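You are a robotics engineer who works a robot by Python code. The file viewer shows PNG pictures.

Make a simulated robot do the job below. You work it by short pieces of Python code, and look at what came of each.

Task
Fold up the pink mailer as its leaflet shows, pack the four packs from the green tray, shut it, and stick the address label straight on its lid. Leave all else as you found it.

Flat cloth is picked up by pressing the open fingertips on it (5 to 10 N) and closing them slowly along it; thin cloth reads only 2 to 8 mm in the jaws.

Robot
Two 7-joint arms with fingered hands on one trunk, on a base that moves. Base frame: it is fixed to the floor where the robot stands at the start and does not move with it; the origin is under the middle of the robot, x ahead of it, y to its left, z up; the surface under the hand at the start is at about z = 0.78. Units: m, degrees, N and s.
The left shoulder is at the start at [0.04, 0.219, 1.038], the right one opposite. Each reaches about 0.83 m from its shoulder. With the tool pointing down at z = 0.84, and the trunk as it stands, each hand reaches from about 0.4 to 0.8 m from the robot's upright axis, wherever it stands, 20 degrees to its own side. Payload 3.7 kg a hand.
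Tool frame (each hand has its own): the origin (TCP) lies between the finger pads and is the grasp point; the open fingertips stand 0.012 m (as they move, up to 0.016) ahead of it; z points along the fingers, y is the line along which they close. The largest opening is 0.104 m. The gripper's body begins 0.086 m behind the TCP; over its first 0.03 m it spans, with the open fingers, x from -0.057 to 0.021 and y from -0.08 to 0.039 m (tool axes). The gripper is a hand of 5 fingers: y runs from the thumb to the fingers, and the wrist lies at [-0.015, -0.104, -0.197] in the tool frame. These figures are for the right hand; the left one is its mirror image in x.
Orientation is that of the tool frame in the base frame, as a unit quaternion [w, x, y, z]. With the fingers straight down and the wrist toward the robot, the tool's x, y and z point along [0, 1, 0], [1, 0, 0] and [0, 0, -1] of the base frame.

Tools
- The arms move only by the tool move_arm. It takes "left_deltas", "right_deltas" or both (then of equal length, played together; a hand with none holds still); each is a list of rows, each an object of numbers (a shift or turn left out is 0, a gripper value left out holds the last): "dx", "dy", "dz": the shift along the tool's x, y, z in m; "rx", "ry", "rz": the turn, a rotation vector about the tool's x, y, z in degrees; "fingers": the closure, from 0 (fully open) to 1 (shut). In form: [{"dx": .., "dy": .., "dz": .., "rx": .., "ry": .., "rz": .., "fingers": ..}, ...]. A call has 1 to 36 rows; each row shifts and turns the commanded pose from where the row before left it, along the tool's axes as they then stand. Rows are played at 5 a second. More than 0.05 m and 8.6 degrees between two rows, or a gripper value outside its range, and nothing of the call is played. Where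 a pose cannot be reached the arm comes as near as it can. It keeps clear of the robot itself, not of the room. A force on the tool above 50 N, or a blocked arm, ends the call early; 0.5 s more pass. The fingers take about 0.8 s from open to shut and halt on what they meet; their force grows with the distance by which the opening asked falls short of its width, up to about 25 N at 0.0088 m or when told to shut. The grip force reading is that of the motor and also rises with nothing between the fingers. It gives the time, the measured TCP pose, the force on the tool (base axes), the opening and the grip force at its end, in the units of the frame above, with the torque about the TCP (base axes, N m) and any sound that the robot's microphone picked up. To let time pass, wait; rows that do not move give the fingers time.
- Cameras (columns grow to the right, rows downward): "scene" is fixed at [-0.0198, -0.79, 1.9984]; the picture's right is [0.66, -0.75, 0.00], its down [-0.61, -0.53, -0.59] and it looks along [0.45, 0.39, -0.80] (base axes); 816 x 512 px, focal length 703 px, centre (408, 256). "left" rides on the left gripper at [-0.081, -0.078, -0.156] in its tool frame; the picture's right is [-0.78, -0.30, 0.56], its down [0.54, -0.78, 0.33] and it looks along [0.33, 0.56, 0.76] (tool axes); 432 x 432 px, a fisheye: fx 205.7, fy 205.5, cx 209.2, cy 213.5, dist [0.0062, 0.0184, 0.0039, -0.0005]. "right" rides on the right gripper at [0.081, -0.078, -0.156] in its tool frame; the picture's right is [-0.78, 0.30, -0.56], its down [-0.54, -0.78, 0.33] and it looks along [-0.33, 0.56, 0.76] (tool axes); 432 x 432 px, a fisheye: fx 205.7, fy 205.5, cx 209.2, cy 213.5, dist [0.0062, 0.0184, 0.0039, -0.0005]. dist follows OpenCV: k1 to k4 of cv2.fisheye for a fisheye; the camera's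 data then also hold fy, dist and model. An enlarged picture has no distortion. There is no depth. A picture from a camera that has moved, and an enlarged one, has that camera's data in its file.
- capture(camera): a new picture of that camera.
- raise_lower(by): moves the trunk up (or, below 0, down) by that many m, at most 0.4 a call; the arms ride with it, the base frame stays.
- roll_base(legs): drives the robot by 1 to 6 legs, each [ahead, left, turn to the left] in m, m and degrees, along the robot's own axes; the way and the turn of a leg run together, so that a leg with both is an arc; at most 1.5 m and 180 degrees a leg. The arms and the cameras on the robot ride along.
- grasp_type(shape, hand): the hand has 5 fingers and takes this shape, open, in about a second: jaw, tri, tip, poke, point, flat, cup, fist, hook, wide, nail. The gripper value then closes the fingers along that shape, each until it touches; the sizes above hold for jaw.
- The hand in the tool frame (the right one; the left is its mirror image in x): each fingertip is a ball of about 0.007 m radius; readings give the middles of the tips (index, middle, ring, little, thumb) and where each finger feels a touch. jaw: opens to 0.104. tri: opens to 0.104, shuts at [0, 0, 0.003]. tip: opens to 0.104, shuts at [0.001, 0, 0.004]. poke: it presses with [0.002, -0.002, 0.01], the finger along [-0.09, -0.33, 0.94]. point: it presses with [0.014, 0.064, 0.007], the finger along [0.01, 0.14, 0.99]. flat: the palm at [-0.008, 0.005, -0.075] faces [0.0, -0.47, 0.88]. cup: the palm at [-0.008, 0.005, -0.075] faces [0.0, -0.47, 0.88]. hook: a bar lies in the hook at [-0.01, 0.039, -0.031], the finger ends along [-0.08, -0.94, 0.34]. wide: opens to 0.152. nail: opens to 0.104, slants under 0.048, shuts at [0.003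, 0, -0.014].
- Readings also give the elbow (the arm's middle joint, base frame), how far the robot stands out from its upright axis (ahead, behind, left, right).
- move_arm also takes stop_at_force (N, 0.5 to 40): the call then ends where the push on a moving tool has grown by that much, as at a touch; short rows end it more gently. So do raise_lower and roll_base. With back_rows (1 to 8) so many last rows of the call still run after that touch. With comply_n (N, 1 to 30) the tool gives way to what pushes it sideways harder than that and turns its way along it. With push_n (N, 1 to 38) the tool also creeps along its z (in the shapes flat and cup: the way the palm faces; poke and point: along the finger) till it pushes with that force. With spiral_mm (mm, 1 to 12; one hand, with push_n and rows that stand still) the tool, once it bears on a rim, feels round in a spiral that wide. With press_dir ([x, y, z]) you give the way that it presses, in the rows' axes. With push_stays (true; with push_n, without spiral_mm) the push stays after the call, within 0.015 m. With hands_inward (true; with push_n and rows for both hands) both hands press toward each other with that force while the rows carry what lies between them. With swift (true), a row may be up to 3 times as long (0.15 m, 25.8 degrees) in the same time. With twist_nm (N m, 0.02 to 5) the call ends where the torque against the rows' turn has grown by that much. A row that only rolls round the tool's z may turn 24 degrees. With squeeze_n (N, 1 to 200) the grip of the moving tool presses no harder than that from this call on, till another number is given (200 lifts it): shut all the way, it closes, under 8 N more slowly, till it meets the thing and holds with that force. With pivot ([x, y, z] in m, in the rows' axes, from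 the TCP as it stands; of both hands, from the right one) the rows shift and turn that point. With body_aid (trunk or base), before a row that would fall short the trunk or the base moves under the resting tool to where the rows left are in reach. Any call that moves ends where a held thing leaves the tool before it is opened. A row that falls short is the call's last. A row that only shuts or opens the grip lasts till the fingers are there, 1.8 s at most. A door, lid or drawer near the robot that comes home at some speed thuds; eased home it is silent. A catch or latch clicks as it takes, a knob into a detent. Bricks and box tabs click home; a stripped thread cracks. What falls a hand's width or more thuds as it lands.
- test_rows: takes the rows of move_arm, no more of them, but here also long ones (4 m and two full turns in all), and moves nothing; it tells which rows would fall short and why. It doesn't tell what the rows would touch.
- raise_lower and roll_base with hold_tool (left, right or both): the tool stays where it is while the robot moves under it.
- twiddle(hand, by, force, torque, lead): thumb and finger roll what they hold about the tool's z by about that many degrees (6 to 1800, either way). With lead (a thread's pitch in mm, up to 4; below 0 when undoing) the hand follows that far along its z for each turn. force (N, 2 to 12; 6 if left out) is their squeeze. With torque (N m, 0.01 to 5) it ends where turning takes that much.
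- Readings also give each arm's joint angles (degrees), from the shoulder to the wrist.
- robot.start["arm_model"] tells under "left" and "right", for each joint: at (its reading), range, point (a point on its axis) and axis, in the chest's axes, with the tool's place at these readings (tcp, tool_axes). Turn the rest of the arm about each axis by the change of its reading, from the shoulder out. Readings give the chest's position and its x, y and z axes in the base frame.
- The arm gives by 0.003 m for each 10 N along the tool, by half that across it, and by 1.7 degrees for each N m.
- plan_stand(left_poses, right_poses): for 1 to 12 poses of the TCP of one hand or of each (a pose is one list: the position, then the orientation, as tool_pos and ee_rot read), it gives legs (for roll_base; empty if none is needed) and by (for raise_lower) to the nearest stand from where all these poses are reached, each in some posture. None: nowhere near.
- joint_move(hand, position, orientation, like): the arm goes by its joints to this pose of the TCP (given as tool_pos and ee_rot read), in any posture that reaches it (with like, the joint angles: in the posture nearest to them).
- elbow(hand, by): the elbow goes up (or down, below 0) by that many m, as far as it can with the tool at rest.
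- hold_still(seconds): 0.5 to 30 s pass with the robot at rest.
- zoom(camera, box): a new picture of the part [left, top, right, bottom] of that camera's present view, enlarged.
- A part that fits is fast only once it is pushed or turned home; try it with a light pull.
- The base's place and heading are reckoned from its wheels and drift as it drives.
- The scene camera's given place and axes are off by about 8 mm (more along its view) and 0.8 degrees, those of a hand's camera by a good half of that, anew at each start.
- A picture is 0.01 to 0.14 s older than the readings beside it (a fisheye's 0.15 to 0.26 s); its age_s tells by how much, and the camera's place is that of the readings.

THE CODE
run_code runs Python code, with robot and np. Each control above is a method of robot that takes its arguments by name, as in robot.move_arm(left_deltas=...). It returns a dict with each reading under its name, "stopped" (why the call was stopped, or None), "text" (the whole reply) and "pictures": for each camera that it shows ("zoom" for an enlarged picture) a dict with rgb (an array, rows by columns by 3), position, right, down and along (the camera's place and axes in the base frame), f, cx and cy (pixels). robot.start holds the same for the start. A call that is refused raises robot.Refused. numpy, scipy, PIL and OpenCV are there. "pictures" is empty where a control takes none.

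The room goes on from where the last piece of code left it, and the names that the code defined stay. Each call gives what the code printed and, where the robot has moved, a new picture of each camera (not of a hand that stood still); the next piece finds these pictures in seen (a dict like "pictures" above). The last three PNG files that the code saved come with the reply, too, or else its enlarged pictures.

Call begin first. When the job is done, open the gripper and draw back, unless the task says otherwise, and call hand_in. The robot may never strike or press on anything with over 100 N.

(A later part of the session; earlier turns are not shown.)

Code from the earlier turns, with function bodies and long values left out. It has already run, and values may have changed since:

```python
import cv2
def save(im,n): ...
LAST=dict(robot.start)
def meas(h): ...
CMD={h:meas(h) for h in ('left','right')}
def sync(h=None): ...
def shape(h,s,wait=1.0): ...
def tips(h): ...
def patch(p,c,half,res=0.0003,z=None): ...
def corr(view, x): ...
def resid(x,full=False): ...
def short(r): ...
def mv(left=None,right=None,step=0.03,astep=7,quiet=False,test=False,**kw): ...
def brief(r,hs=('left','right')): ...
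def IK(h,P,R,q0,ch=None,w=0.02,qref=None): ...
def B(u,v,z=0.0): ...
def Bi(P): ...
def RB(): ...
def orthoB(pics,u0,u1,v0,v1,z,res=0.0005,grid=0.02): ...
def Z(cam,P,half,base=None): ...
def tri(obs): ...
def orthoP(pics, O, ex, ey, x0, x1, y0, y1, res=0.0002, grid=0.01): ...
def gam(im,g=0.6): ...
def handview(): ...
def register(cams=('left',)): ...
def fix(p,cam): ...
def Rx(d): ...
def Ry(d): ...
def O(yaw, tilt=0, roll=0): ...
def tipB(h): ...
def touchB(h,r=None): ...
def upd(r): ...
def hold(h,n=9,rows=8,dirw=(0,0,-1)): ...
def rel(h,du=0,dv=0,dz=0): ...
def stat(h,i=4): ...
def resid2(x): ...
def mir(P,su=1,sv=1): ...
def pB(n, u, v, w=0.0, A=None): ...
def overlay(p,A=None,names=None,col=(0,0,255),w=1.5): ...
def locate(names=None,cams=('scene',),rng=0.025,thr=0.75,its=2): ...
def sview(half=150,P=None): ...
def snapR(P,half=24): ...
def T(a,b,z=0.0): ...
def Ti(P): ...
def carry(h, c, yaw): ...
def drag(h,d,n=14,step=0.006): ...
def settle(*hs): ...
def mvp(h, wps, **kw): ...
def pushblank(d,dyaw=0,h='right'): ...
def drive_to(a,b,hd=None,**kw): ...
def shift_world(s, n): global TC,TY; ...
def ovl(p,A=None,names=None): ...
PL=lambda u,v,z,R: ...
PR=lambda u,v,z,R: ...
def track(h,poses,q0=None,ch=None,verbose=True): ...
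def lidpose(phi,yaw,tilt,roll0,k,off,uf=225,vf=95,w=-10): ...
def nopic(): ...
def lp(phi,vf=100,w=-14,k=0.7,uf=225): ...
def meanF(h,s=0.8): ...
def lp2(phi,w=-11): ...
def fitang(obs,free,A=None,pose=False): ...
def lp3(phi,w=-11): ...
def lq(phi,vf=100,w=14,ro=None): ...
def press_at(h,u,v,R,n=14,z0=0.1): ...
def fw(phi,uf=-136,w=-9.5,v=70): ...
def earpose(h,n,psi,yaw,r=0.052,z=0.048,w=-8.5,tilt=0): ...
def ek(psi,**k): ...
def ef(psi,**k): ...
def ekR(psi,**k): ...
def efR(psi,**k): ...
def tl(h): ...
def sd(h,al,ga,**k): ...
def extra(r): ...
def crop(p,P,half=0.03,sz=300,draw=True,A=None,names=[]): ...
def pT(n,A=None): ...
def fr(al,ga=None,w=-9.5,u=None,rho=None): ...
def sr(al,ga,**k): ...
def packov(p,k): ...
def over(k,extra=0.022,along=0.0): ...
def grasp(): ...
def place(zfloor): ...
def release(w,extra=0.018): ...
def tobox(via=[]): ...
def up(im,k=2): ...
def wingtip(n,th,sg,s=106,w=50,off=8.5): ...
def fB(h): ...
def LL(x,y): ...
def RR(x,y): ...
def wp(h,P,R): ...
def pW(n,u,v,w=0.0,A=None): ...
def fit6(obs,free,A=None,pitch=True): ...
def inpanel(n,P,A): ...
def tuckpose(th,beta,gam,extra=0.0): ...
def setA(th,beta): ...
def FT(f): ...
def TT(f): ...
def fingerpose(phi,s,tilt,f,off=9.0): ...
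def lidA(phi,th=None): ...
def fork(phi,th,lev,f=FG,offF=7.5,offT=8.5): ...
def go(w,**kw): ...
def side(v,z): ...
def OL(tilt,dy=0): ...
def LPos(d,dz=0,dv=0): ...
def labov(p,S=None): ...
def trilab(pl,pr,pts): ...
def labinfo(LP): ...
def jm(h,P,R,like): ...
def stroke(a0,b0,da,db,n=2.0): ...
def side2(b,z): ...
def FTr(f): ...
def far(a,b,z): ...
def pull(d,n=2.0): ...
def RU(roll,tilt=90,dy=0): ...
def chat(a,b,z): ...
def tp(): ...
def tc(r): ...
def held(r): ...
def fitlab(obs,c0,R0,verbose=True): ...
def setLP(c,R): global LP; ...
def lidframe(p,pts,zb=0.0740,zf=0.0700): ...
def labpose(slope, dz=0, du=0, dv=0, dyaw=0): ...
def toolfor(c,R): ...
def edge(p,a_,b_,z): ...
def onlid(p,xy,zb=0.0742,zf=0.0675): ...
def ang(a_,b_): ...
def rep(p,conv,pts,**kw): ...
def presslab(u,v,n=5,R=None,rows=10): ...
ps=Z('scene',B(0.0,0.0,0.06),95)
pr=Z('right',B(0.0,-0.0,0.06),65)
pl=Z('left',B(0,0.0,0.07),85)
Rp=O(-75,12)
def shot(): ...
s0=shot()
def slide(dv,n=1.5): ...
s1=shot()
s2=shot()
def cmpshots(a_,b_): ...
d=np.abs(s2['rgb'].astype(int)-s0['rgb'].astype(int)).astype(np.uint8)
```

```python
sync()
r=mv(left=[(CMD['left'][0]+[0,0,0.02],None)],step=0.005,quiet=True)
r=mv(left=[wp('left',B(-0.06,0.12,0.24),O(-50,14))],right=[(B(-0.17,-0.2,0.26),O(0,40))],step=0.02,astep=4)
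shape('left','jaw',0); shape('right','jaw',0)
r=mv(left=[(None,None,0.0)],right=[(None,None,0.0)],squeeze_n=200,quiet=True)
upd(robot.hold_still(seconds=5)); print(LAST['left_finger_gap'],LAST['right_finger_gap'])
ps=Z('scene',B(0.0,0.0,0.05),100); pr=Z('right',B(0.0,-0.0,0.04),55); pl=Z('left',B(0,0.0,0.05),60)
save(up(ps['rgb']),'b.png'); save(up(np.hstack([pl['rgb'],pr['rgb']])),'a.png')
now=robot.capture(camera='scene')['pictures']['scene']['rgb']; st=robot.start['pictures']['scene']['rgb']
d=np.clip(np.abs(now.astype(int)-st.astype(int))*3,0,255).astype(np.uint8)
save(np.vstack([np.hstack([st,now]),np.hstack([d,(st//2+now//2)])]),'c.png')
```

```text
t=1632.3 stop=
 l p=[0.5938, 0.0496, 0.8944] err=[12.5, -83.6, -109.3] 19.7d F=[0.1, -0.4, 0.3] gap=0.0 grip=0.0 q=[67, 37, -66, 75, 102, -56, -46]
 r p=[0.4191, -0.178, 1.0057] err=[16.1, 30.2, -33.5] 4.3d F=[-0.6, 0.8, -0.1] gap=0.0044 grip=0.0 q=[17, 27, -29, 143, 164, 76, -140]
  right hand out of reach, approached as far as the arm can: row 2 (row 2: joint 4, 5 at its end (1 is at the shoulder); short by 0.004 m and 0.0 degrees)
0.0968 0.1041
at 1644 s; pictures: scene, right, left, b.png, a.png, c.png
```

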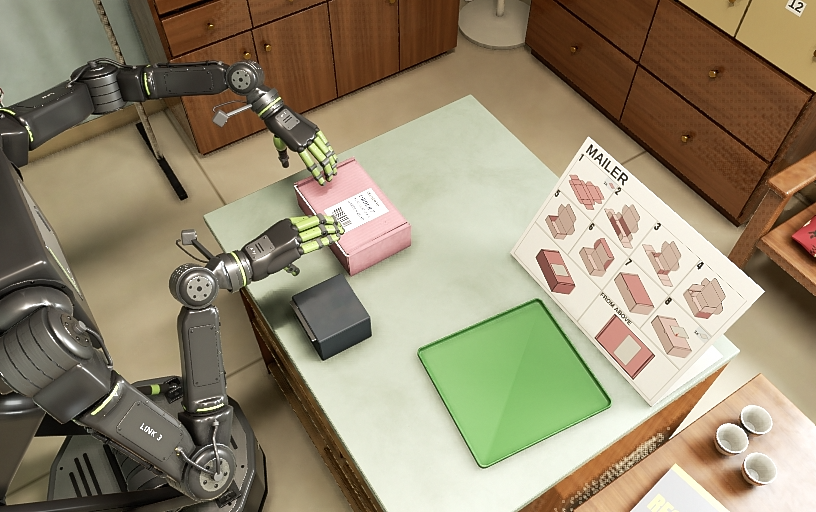

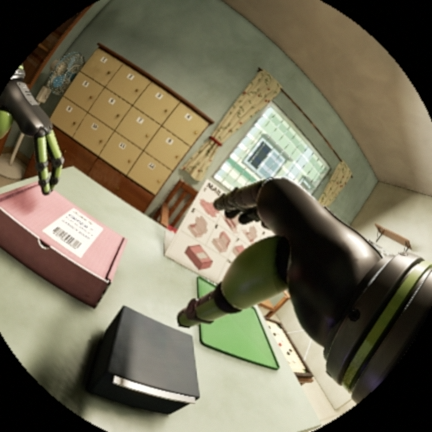

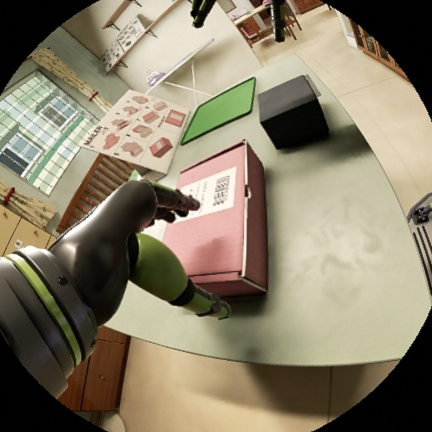

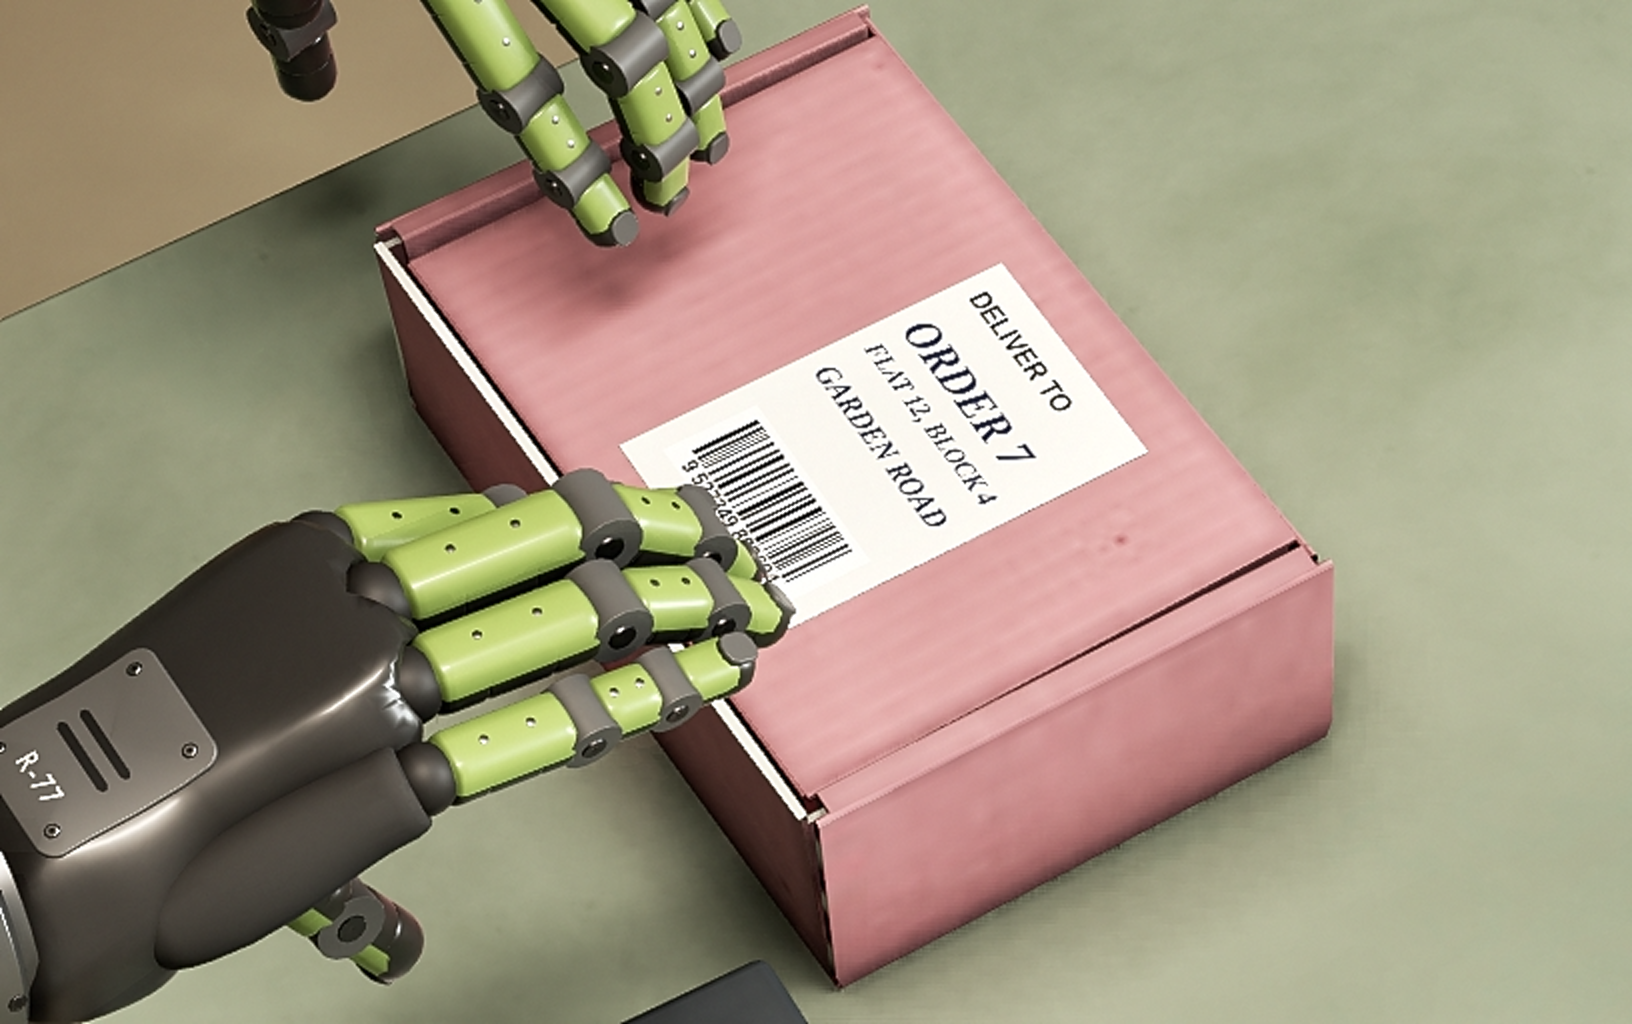

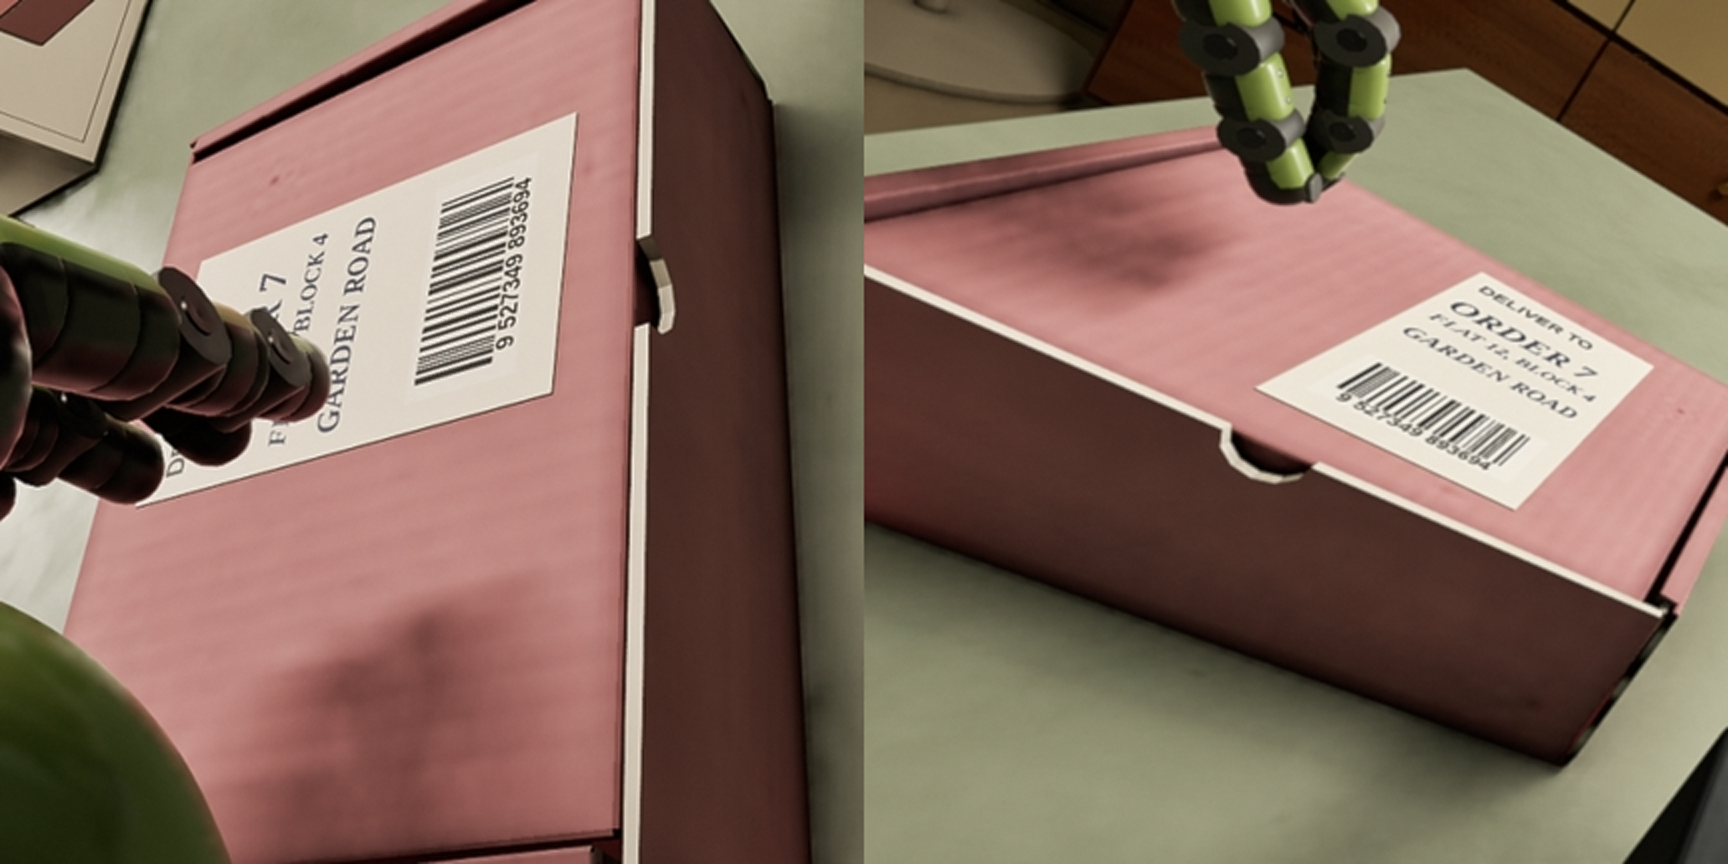

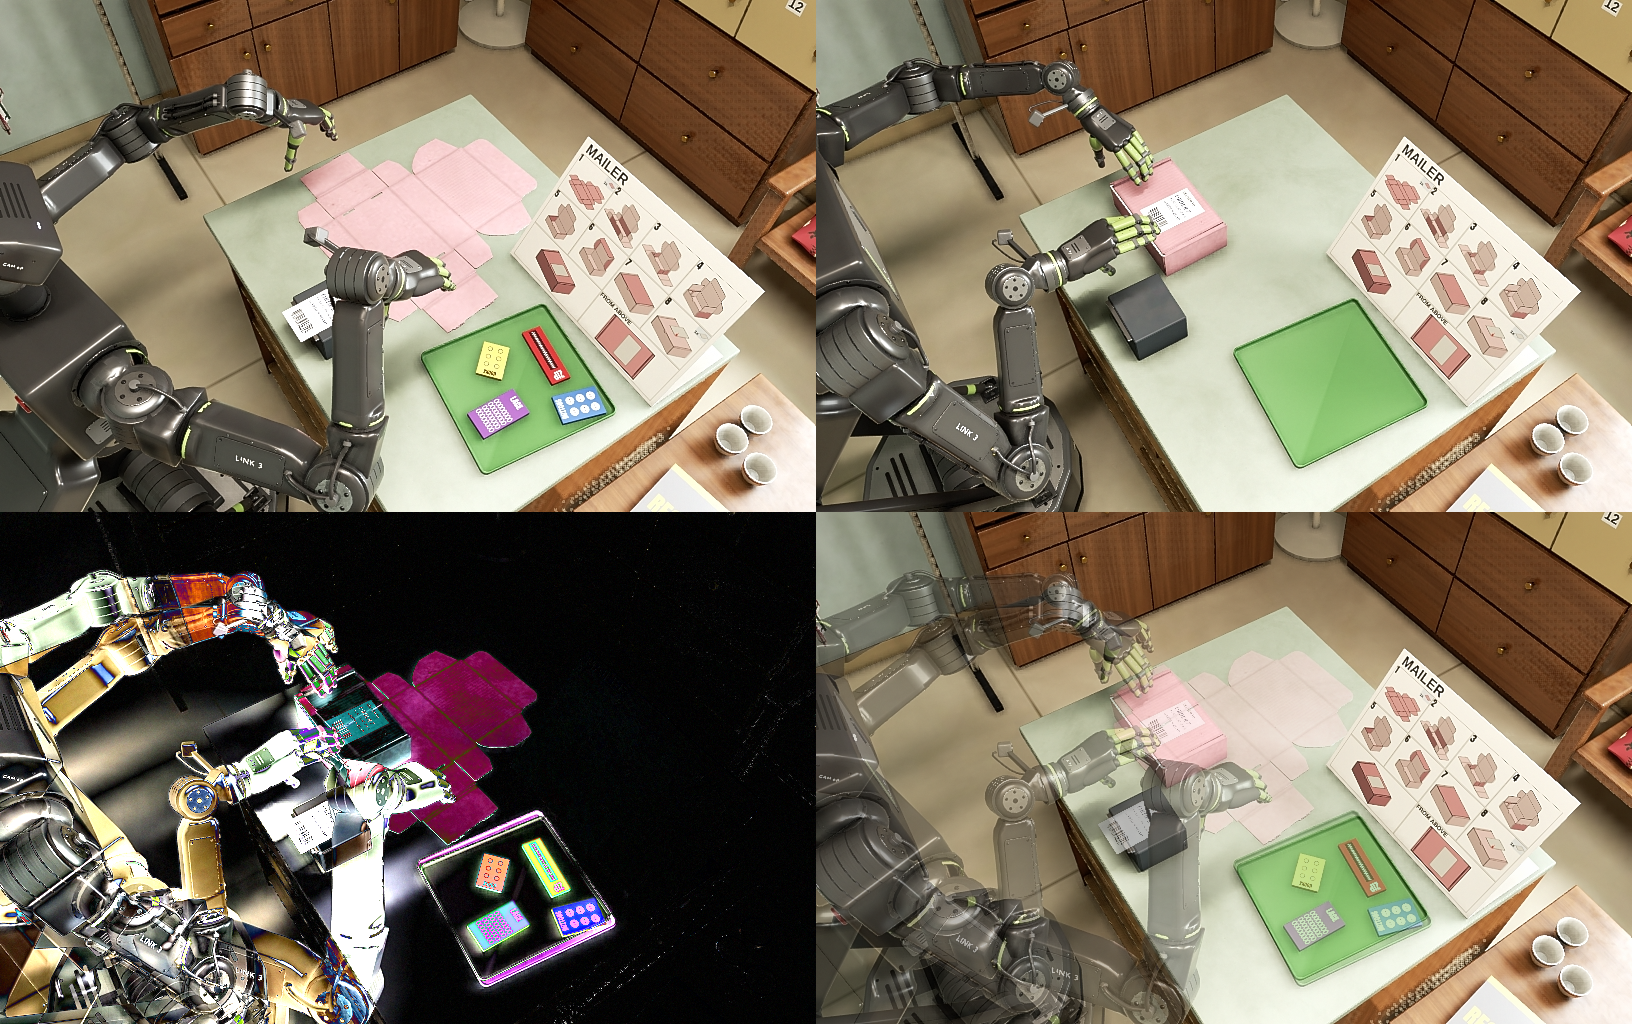

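```python
sync()
r=mv(left=[(CMD['left'][0]+[0,0,0.06],None),(B(-0.10,0.17,0.24),O(-45,14))],step=0.02,astep=4)
if not r['bad']:
    drive_to(-0.47,0.215)
    r=mv(left=[(None,None,0.3),(None,None,0.0),(None,None,0.0)],quiet=True)
    upd(robot.hold_still(seconds=8)); print(LAST['left_finger_gap'],LAST['right_finger_gap'],fB('left'),fB('right'),np.round(Bi(meas('left')[0]),2),np.round(Bi(meas('right')[0]),2))
    ps=Z('scene',B(0.0,0.0,0.05),100); pr=Z('right',B(0.0,-0.0,0.04),48); pl=Z('left',B(0,0.0,0.05),55)
    save(up(ps['rgb']),'b.png'); save(up(np.hstack([pl['rgb'],pr['rgb']])),'a.png')
```

```text
t=1648.4 stop=
 l p=[0.5685, 0.1307, 1.019] err=[-0.6, 1.0, -0.2] 0.2d F=[0.1, 0.8, -0.5] gap=0.0968 grip=0.1 q=[75, 58, -64, 104, 87, -53, -1]
base [-0.0876, 0.1219, -15.3] [-0.465  0.215] None
0.1033 0.1041 [-0.4, 0.5, 0.1] [0.1, -0.1, -1.1] [-0.2   0.17  0.24] [-0.26 -0.17  0.23]
at 1661 s; pictures: scene, right, left, b.png, a.png
```

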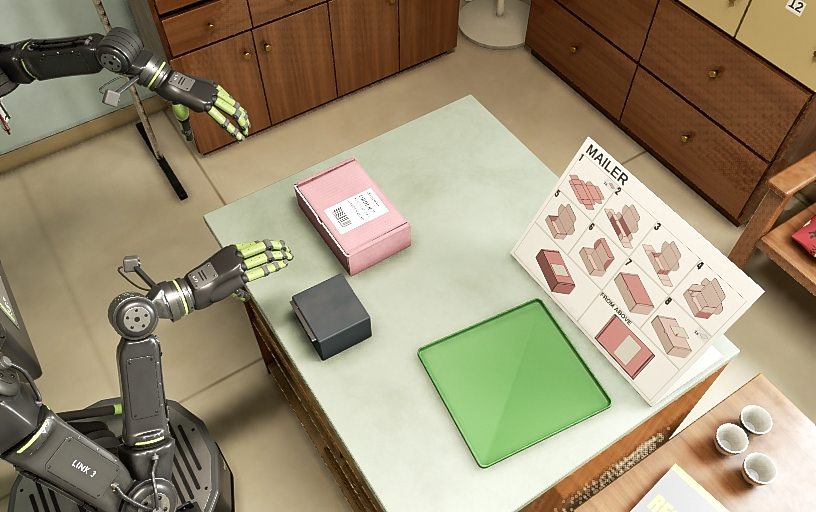

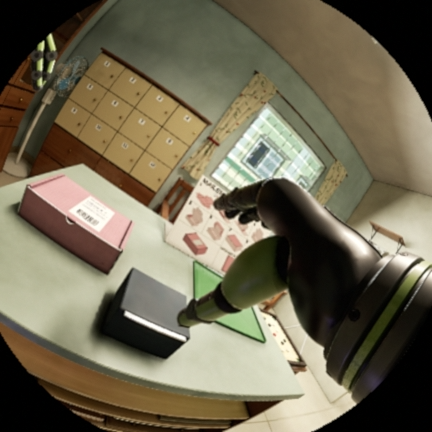

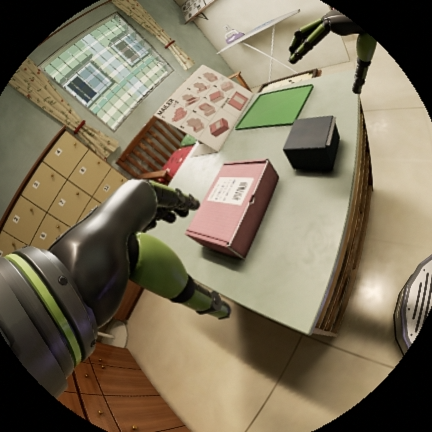

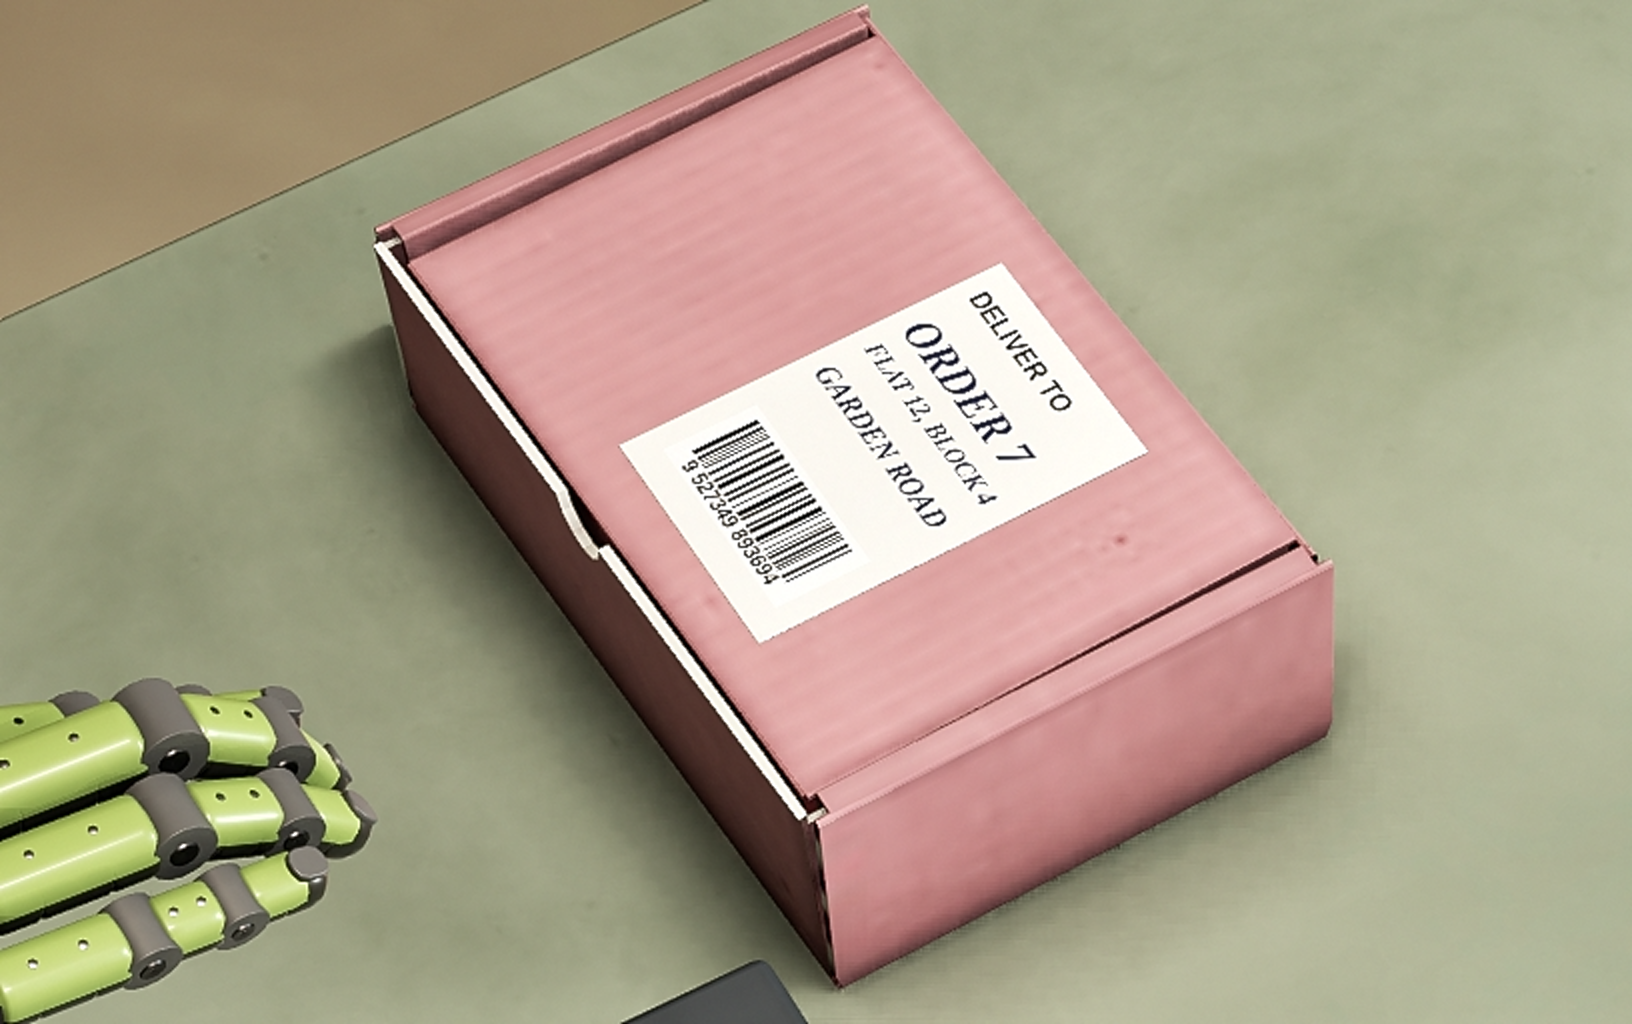

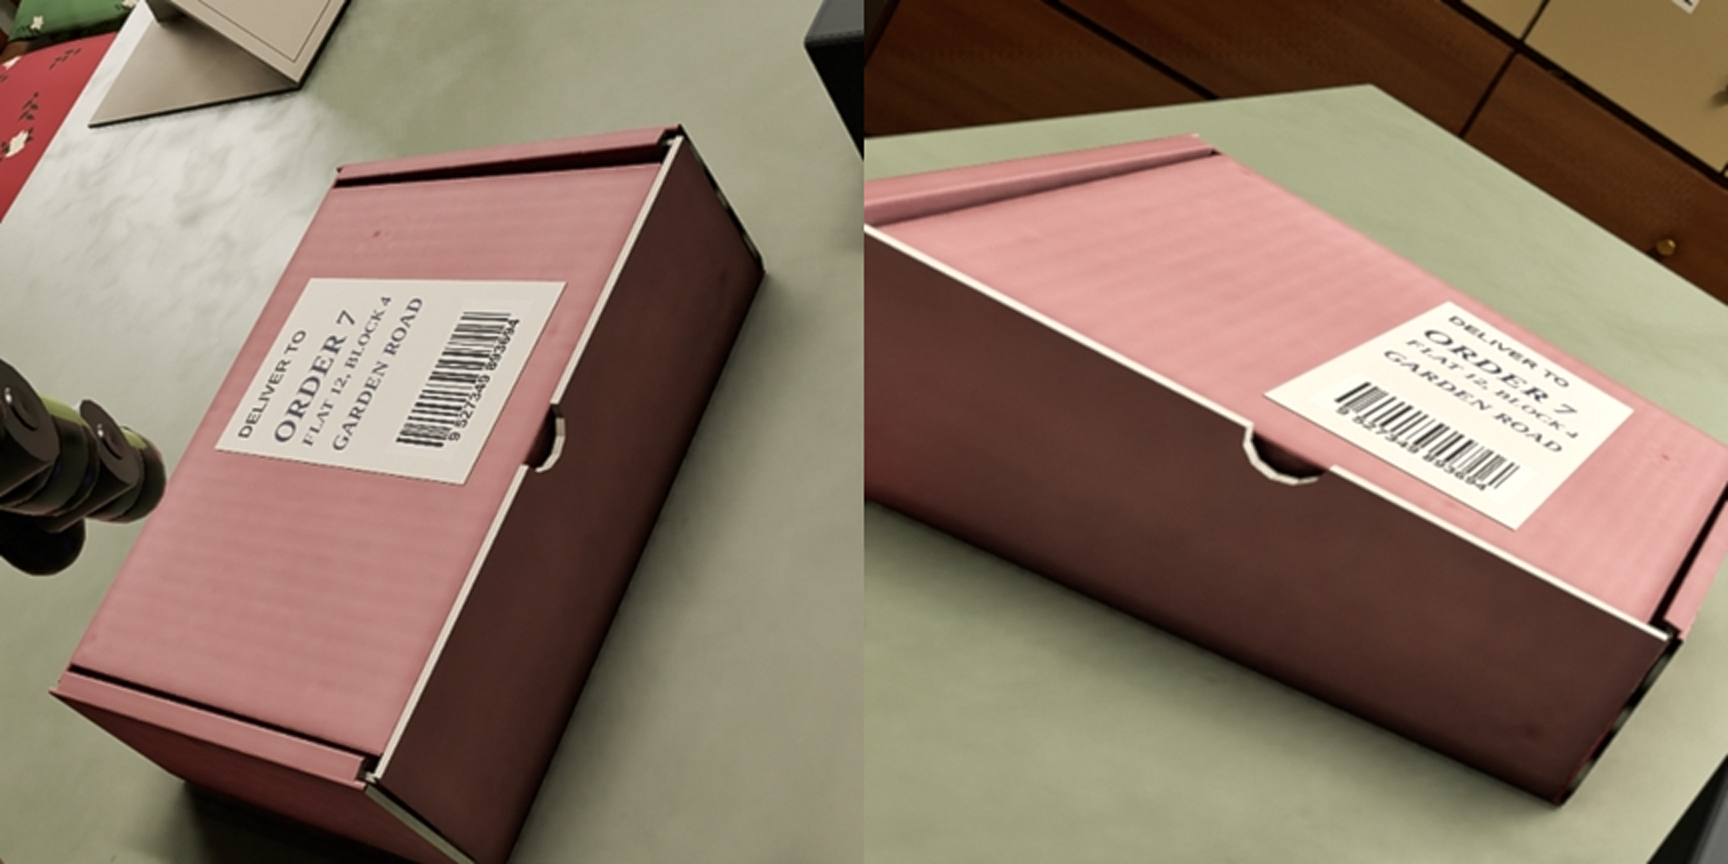

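Request:
hand_in()

```text
Handed in.
```

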